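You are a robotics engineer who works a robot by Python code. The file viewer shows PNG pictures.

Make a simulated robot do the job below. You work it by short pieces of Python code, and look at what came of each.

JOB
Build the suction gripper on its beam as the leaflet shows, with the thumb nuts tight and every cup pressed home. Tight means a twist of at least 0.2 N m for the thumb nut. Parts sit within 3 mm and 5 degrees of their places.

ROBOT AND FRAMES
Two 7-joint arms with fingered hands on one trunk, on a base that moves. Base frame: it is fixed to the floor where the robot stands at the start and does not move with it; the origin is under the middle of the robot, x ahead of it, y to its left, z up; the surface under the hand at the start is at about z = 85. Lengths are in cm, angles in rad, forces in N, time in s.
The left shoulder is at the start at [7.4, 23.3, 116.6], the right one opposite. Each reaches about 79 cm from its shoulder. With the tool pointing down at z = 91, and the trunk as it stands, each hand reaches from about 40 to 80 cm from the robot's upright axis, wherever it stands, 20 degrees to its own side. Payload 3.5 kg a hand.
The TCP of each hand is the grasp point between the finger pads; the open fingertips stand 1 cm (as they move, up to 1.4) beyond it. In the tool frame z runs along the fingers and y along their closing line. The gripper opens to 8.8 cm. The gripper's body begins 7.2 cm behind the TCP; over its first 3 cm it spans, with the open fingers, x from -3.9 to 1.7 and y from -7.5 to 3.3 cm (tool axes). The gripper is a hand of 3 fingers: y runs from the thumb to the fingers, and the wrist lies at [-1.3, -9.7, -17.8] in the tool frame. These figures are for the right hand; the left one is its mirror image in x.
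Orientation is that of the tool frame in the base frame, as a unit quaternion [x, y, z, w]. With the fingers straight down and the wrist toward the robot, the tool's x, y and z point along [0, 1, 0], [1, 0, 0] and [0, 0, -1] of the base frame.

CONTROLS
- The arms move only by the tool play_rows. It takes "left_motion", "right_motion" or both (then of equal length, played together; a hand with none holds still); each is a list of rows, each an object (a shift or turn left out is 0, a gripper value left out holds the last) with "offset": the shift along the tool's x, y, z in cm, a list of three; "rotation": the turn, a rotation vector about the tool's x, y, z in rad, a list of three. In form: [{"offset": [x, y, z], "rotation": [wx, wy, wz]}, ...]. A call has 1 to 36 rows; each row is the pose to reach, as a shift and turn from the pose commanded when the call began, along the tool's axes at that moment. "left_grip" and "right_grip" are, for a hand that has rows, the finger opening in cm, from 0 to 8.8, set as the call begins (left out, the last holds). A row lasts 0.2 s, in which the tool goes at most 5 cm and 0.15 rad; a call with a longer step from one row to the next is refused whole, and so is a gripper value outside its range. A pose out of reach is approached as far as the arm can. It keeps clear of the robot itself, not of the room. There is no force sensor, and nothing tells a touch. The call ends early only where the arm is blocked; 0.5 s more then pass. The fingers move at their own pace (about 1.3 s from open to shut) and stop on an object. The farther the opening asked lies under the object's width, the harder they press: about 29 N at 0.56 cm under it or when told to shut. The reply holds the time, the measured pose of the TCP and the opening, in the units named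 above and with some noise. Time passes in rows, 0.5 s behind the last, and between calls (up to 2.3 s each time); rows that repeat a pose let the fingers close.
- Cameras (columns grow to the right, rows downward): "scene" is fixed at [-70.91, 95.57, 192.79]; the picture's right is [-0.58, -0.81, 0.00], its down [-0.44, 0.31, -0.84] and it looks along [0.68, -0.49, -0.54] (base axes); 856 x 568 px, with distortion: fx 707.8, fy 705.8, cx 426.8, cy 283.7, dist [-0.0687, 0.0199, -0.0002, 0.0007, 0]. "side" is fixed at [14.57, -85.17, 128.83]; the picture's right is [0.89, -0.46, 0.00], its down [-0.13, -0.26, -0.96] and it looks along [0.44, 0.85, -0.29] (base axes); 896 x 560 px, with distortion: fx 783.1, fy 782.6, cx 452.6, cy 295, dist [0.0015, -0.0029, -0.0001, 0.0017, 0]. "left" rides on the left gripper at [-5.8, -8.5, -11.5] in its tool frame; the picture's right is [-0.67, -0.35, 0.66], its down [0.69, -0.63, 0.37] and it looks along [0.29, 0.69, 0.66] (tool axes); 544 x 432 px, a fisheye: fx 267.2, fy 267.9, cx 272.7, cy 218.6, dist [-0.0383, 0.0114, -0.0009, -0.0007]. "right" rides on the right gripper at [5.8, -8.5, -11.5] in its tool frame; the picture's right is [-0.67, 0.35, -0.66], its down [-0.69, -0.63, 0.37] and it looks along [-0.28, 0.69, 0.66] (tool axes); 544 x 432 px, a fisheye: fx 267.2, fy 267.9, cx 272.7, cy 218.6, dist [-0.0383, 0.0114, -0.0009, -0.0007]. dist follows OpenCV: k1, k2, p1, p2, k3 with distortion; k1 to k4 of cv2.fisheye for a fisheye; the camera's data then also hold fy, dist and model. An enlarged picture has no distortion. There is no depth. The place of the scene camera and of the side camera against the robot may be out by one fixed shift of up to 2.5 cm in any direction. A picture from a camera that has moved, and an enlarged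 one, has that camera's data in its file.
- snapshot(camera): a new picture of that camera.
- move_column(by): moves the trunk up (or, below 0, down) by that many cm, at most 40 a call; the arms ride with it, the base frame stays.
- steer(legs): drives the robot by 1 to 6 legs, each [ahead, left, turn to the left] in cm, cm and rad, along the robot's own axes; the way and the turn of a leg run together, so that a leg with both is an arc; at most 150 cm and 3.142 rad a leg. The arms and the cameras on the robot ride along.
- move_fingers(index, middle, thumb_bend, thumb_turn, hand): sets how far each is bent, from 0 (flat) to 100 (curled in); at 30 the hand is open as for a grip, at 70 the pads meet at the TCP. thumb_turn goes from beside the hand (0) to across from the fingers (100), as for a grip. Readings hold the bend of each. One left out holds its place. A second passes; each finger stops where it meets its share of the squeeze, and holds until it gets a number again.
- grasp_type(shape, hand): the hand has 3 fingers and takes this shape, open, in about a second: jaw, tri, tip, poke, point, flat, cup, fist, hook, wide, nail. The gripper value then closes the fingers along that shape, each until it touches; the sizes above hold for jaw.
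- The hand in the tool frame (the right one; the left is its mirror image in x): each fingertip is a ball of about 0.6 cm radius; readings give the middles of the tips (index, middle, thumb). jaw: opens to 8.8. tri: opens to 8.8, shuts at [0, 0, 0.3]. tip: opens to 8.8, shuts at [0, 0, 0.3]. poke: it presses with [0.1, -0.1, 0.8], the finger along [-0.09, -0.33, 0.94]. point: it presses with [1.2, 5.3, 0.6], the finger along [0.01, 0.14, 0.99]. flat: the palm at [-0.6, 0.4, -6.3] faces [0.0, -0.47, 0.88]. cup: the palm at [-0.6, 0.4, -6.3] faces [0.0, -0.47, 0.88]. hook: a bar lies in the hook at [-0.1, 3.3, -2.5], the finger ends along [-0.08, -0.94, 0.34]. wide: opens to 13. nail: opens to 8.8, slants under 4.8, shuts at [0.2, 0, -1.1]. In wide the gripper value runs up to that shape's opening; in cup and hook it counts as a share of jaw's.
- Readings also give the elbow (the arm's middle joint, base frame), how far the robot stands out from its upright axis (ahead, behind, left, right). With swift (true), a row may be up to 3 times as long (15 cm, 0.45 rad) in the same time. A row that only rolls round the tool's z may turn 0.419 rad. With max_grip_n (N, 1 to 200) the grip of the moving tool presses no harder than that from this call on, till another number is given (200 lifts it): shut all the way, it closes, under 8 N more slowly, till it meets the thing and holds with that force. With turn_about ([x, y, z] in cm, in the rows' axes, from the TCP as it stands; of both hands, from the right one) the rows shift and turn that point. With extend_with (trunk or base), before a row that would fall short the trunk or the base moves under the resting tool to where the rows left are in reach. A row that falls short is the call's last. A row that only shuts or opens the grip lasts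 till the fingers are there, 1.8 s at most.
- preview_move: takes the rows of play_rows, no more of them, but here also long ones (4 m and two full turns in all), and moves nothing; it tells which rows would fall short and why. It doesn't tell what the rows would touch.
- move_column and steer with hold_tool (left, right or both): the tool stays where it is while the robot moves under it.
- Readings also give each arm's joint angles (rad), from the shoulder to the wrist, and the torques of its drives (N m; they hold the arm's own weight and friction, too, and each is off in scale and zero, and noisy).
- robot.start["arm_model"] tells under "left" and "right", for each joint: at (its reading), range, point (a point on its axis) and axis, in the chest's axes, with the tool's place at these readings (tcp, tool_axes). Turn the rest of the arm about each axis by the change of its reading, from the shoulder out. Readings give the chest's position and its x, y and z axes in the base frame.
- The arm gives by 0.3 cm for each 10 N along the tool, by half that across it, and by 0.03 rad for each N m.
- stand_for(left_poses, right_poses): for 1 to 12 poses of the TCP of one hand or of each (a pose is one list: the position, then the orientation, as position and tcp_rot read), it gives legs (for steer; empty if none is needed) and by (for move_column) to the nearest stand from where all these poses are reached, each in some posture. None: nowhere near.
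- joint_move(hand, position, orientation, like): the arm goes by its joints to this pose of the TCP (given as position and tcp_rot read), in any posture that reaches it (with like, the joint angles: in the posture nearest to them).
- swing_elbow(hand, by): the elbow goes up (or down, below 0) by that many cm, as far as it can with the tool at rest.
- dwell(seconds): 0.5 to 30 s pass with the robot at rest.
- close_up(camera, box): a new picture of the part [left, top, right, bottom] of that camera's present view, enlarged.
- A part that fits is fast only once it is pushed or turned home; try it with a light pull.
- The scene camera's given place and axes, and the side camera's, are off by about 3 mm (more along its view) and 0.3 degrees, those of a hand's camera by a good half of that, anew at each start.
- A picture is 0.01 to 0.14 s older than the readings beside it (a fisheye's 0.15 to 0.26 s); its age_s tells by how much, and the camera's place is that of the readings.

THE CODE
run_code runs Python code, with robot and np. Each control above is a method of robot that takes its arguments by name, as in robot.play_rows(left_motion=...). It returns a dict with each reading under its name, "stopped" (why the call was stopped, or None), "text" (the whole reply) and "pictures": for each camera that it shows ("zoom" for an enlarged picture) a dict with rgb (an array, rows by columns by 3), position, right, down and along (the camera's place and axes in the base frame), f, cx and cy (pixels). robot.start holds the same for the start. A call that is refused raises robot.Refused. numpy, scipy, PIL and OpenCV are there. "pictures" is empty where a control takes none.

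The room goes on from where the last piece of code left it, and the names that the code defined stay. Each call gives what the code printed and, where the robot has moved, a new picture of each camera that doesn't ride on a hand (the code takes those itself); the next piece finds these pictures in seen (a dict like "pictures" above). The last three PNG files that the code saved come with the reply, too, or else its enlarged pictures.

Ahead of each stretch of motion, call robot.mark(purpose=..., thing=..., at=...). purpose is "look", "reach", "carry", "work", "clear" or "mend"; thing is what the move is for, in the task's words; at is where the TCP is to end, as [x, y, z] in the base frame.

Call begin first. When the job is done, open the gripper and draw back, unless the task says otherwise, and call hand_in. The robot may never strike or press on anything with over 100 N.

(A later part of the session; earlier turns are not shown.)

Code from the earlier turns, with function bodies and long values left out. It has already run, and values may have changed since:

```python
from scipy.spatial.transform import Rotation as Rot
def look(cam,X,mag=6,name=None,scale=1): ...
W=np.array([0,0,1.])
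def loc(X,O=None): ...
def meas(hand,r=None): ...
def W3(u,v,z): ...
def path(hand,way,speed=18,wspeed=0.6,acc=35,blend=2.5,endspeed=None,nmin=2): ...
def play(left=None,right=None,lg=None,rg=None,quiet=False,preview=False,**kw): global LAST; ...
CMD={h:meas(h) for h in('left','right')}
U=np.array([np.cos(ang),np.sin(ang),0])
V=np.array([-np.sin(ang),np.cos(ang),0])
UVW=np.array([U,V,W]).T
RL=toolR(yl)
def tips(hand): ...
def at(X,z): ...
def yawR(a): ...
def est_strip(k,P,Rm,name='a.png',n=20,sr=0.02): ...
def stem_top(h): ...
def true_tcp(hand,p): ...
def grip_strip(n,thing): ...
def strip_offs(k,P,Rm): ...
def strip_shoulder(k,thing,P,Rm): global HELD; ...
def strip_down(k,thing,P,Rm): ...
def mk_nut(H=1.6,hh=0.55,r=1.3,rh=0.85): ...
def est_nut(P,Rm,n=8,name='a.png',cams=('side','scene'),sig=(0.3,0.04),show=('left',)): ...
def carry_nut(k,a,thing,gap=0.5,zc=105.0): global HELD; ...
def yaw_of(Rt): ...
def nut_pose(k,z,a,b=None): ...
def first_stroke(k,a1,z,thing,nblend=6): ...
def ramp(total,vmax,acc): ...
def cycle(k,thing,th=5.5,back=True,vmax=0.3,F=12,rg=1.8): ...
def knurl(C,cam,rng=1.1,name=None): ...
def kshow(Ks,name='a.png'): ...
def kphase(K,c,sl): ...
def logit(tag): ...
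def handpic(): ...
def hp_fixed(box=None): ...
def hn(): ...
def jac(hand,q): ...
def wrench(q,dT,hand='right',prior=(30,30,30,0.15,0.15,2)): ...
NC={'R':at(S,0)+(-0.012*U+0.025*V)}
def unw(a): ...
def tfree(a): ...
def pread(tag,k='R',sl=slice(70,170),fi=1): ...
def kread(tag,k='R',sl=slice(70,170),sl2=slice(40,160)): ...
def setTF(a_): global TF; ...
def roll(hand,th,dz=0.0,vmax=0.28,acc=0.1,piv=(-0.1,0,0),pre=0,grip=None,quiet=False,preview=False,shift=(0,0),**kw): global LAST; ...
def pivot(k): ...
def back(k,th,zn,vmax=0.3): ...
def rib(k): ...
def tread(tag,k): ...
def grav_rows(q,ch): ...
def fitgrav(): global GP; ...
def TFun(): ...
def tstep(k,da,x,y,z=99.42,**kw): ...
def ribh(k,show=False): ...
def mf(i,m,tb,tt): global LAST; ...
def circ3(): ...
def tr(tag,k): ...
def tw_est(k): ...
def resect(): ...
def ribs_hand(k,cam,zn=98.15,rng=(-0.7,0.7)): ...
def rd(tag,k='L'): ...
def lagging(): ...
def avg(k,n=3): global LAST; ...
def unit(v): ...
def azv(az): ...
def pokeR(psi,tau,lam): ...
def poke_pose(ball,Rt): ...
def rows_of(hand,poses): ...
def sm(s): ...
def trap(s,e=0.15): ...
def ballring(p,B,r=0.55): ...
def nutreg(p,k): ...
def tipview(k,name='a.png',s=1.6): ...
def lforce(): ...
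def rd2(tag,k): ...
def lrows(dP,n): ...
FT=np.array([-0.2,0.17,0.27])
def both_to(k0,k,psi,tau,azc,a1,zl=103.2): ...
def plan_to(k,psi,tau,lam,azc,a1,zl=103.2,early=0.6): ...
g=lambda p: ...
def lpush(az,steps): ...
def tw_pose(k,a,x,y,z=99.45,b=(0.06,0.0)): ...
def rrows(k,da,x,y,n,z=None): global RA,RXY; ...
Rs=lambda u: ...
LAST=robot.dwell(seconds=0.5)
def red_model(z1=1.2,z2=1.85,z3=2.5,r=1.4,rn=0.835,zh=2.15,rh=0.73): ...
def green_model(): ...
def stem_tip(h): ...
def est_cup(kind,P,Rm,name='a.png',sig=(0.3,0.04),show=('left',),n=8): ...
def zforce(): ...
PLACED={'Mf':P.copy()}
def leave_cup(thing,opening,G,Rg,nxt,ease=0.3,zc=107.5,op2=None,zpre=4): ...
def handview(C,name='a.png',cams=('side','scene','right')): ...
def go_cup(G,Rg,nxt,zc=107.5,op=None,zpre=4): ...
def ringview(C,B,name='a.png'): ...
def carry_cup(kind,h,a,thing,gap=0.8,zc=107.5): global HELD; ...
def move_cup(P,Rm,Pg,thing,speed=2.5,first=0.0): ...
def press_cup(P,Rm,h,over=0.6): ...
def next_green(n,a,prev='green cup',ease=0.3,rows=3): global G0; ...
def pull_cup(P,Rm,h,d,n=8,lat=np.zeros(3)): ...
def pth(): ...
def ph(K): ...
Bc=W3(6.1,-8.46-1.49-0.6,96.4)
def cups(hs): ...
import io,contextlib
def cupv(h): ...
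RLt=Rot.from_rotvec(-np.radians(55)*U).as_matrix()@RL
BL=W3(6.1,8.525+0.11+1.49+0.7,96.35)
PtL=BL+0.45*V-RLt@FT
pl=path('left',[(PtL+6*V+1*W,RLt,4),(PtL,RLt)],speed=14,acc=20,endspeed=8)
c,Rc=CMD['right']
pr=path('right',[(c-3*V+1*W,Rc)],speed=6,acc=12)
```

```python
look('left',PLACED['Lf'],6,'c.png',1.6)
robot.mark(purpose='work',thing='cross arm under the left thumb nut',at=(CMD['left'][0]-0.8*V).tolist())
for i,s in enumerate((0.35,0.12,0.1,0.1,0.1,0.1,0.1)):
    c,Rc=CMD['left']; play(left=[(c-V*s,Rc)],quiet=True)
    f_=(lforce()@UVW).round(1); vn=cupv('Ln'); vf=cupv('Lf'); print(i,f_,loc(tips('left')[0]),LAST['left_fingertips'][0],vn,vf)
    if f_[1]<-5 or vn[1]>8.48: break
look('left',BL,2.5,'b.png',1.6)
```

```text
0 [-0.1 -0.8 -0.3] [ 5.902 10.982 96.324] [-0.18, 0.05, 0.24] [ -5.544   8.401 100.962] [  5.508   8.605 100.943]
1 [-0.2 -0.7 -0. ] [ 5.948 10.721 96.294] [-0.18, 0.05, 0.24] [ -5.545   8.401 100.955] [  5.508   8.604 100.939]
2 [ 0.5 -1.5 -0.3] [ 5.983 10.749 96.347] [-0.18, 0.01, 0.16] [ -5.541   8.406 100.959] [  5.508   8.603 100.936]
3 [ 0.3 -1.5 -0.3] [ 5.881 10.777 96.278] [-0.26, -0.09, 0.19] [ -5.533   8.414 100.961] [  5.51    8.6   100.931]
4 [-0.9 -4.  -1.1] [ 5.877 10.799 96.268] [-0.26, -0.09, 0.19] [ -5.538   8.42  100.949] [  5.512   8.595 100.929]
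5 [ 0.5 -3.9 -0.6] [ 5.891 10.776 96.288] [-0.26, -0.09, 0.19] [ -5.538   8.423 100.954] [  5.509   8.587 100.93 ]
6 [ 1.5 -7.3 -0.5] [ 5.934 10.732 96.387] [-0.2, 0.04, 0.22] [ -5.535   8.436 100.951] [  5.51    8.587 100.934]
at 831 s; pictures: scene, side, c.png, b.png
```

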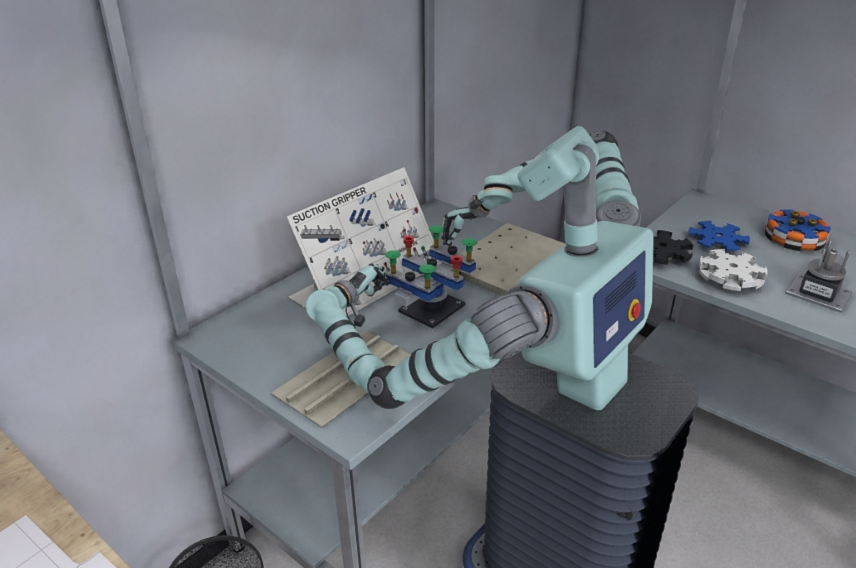

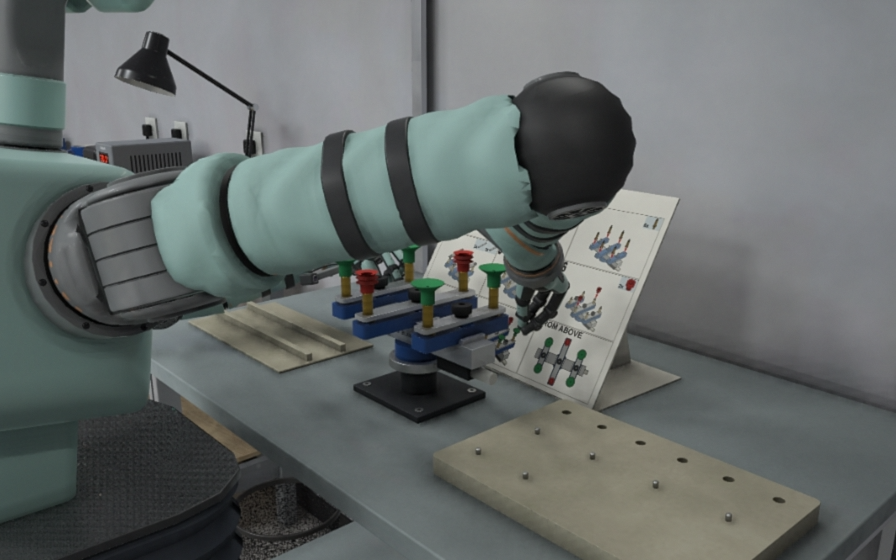

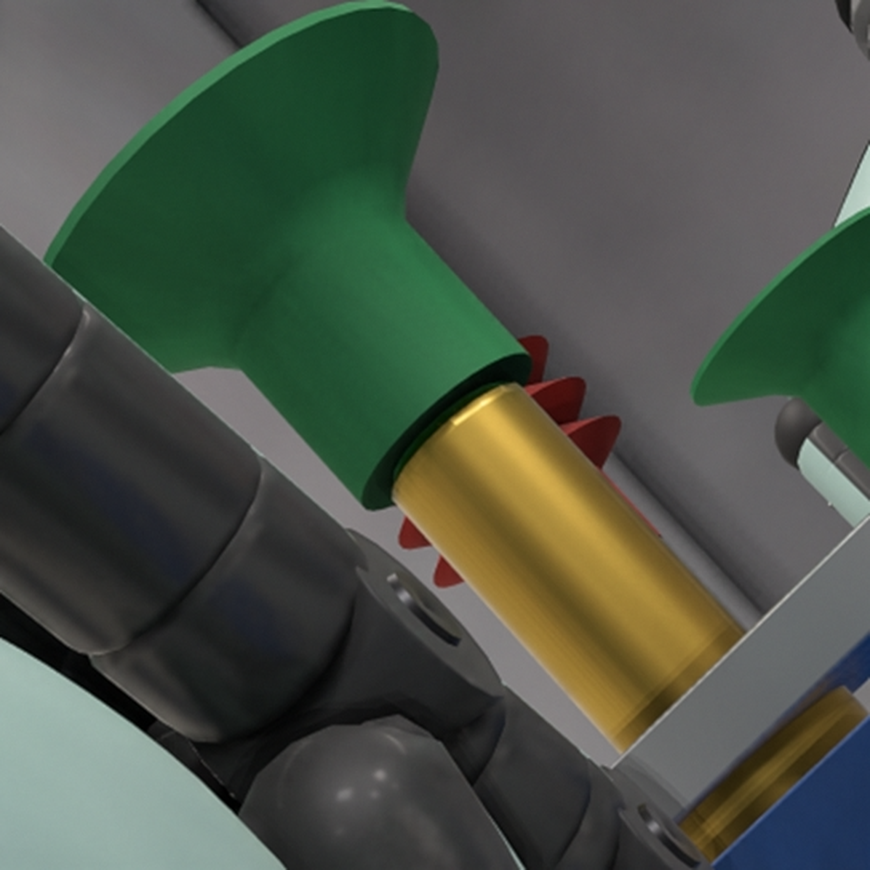

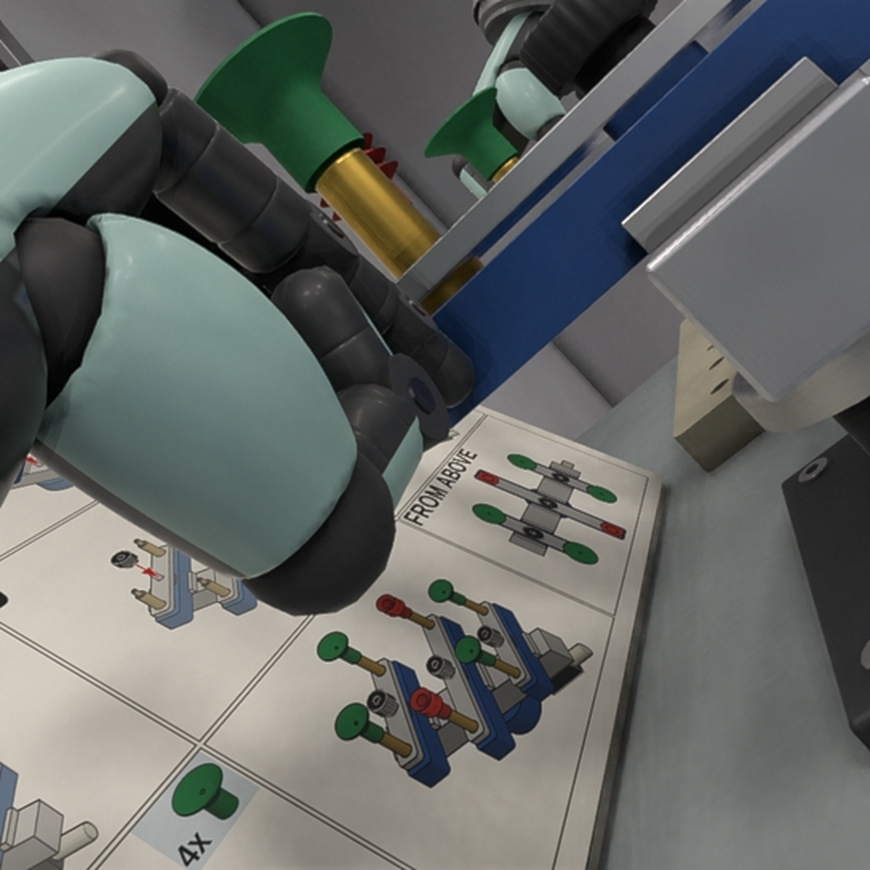

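```python
c,Rc=CMD['left']; EL=W3(3,27,104)
pl=path('left',[(c+5*V+1*W,Rc,3),(EL,Rot.from_rotvec(-np.radians(35)*U).as_matrix()@RL)],speed=14,acc=15,endspeed=15)
c,Rc=CMD['right']; ER=W3(1,-26,110)
pr=path('right',[(c-4*V+3*W,Rc,3),(ER,Rot.from_rotvec(0.2*U).as_matrix()@yawR(-0.3))],speed=14,acc=20,endspeed=15)
r=play(left=pl,right=pr,preview=True); assert 'every row' in r['text']
robot.mark(purpose='clear',thing='suction gripper',at=ER.tolist())
play(left=pl,right=pr,rg=8.0,max_grip_n=200)
LAST=robot.grasp_type(shape='jaw',hand='left'); print(LAST['left_opening'],LAST['right_opening'],LAST['stopped'])
```

```text
12 rows: every row is in reach
left fingertips at the last pose, as now bent (base frame): [[52.2, 32.0, 103.9], [52.5, 34.8, 107.1], [51.3, 34.2, 106.7]]
right fingertips at the last pose, as now bent (base frame): [[64.8, -18.9, 109.7], [64.1, -20.2, 109.5], [64.4, -19.4, 109.8]]
left loc [  2.819  27.068 104.05 ] meas-cmd [-0.181  0.068  0.05 ] rot [-0.006 -0.003 -0.005] open 0.01 tips [[-0.22, 0.08, 0.36], [0.8, -0.33, -3.83], [-0.51, -0.37, -3.38]] q [0.827, 0.939, -0.145, 1.438, 2.761, -1.813, -0.515]
right loc [  1.091 -25.827 109.94 ] meas-cmd [ 0.091  0.173 -0.06 ] rot [-0.     0.003  0.006] open 8.03 tips [[0.48, 4.27, 0.41], [-0.89, 4.58, 0.32], [0.01, -4.64, 0.3]] q [2.169, 1.682, -1.77, 2.072, -1.997, 1.326, -2.283]
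7.98 8.03 None
at 837 s; pictures: scene, side
```

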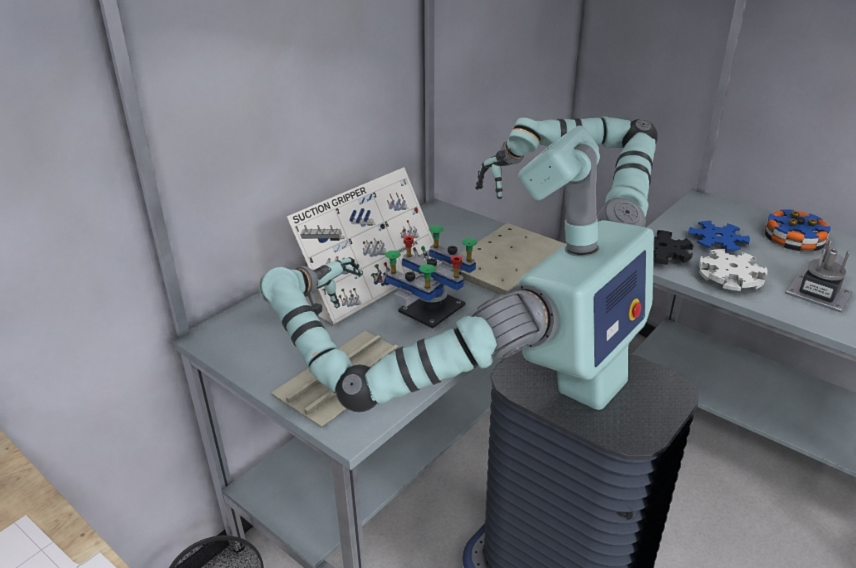

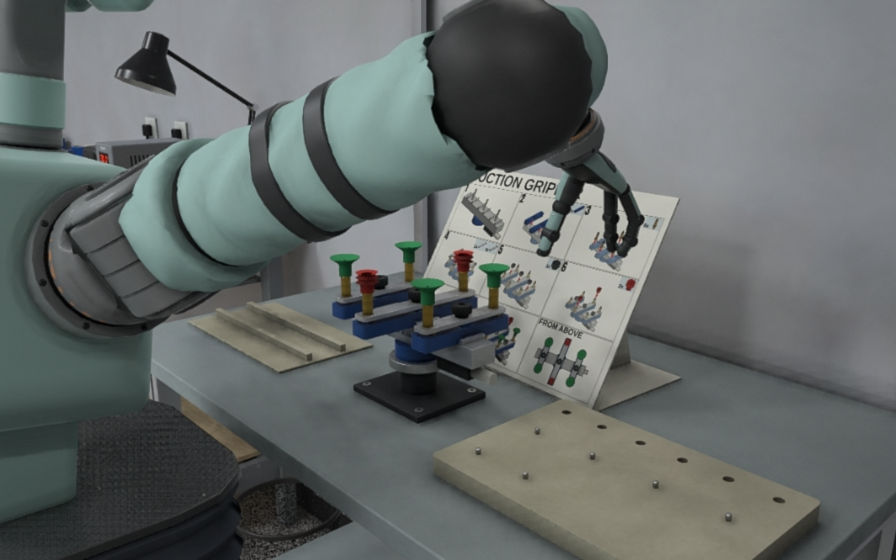

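```python
for h in PLACED:
    print(h,end=''); p_,r_=est_cup('R' if h[0]=='M' else 'G',PLACED[h],UVW,show=(),name=None,n=4)
for k in 'LMR':
    print(k,rib(k)); est_nut(at(NC[k],98.14),UVW,name=None,show=())
with contextlib.redirect_stdout(io.StringIO()):
    Ps,Rs_=est_strip('L',W3(0,8.5,98.15),Rot.from_rotvec(0.015*W).as_matrix()@UVW,name=None,n=6,sr=0.005)
print('strip L',loc(Ps),(UVW.T@Rs_).round(3)[:,0])
look('side',W3(0,0,97),4,'a.png',1.5); look('scene',W3(0,0,97),6,'b.png',1.5)
```

```text
Mf  fit inliers [('side', 106, 125), ('scene', 119, 123)] sd [0.014 0.017 0.007 0.006 0.006 0.04 ]
 cup [  7.982  -0.141 100.957] tilt [ 0.    -0.002]
Mn  fit inliers [('side', 116, 127), ('scene', 119, 121)] sd [0.011 0.017 0.006 0.005 0.005 0.04 ]
 cup [ -7.984   0.133 100.958] tilt [ 0.002 -0.003]
Lf  fit inliers [('side', 97, 105), ('scene', 97, 103)] sd [0.011 0.014 0.008 0.005 0.005 0.04 ]
 cup [  5.514   8.597 100.945] tilt [-0.002  0.002]
Ln  fit inliers [('side', 93, 104), ('scene', 93, 103)] sd [0.01  0.015 0.007 0.004 0.005 0.04 ]
 cup [ -5.536   8.411 100.949] tilt [0.002 0.   ]
Rf  fit inliers [('side', 93, 104), ('scene', 98, 103)] sd [0.011 0.014 0.008 0.005 0.005 0.04 ]
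 cup [  5.527  -8.484 100.94 ] tilt [ 0.001 -0.001]
Rn  fit inliers [('side', 93, 105), ('scene', 100, 103)] sd [0.01  0.014 0.007 0.004 0.005 0.04 ]
 cup [ -5.46   -8.484 100.941] tilt [ 0.002 -0.002]
L {'scene': (np.float64(-0.078), 58), 'side': (np.float64(0.049), 45)}
  fit inliers [('side', 72, 115), ('scene', 98, 109)] sd [0.019 0.019 0.008 0.01  0.011 0.04 ]
 nut [-0.009  8.5   98.135] tilt [0.013 0.002]
M {'scene': (np.float64(0.091), 9), 'side': (np.float64(0.031), 38)}
  fit inliers [('side', 53, 114), ('scene', 66, 108)] sd [0.019 0.022 0.01  0.011 0.012 0.04 ]
 nut [-0.024  0.011 98.133] tilt [0.016 0.003]
R {'scene': (np.float64(0.088), 64), 'side': (np.float64(0.021), 25)}
  fit inliers [('side', 70, 115), ('scene', 96, 109)] sd [0.016 0.019 0.008 0.01  0.01  0.04 ]
 nut [-0.019 -8.462 98.145] tilt [ 0.017 -0.011]
strip L [ 0.019  8.468 98.148] [ 1.     0.02  -0.001]
at 852 s; pictures: a.png, b.png
```

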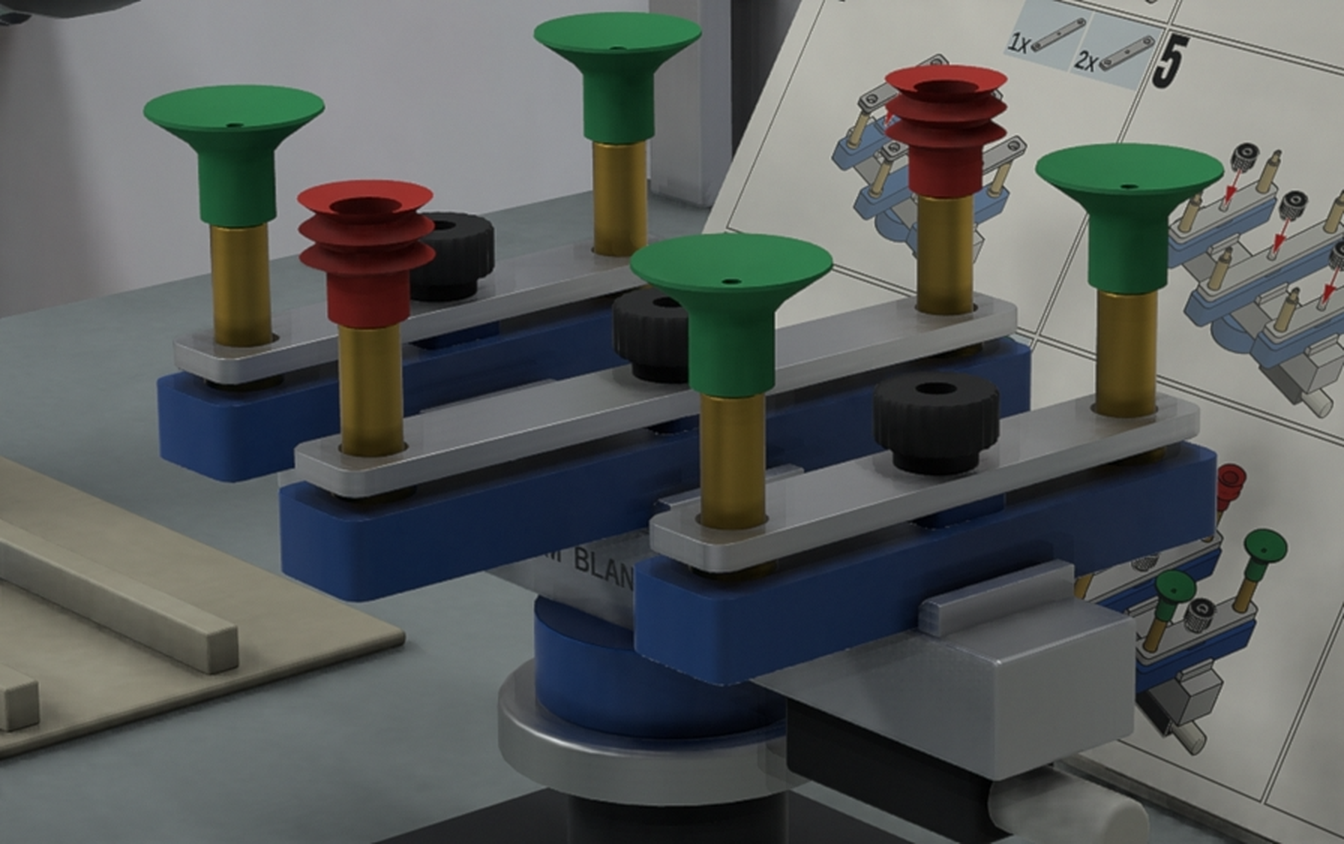

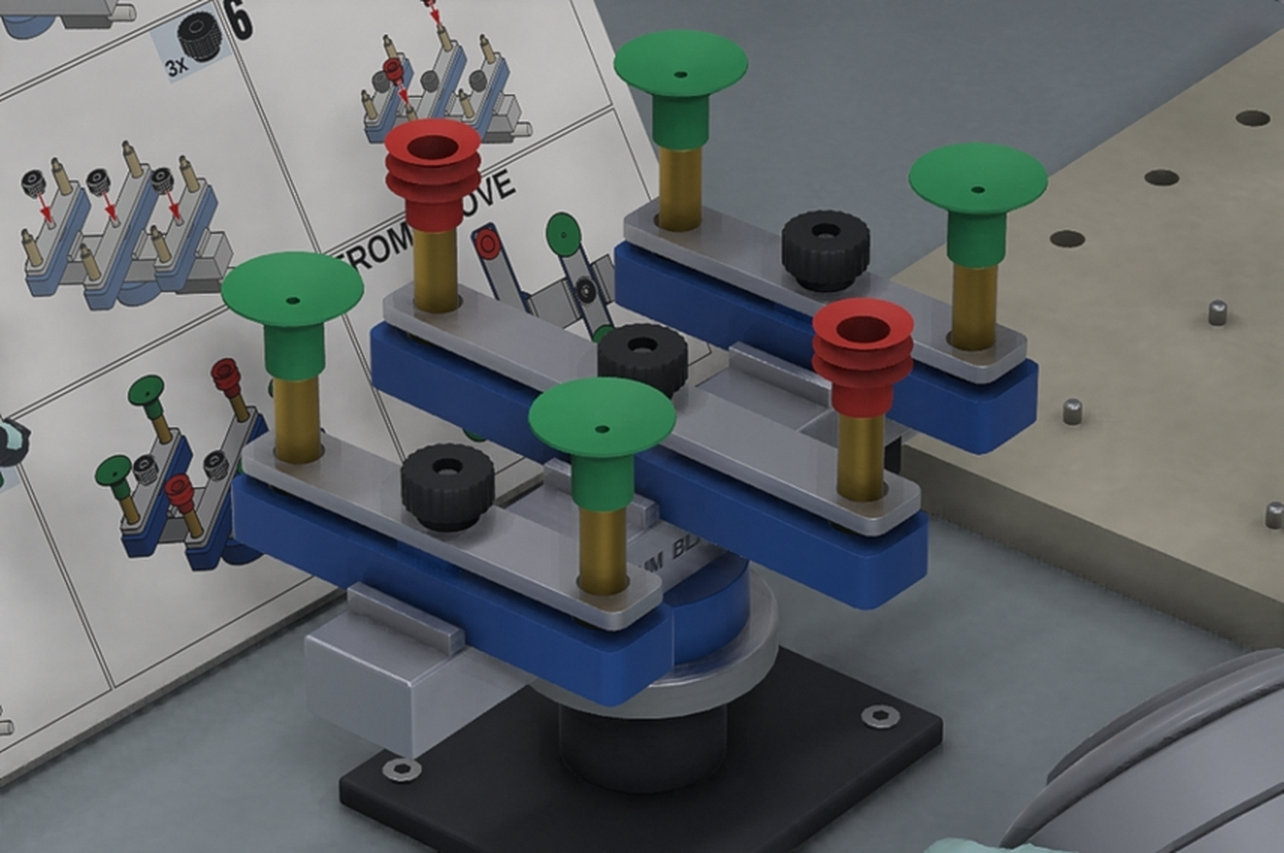

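Request:
hand_in()

```text
Handed in.
```

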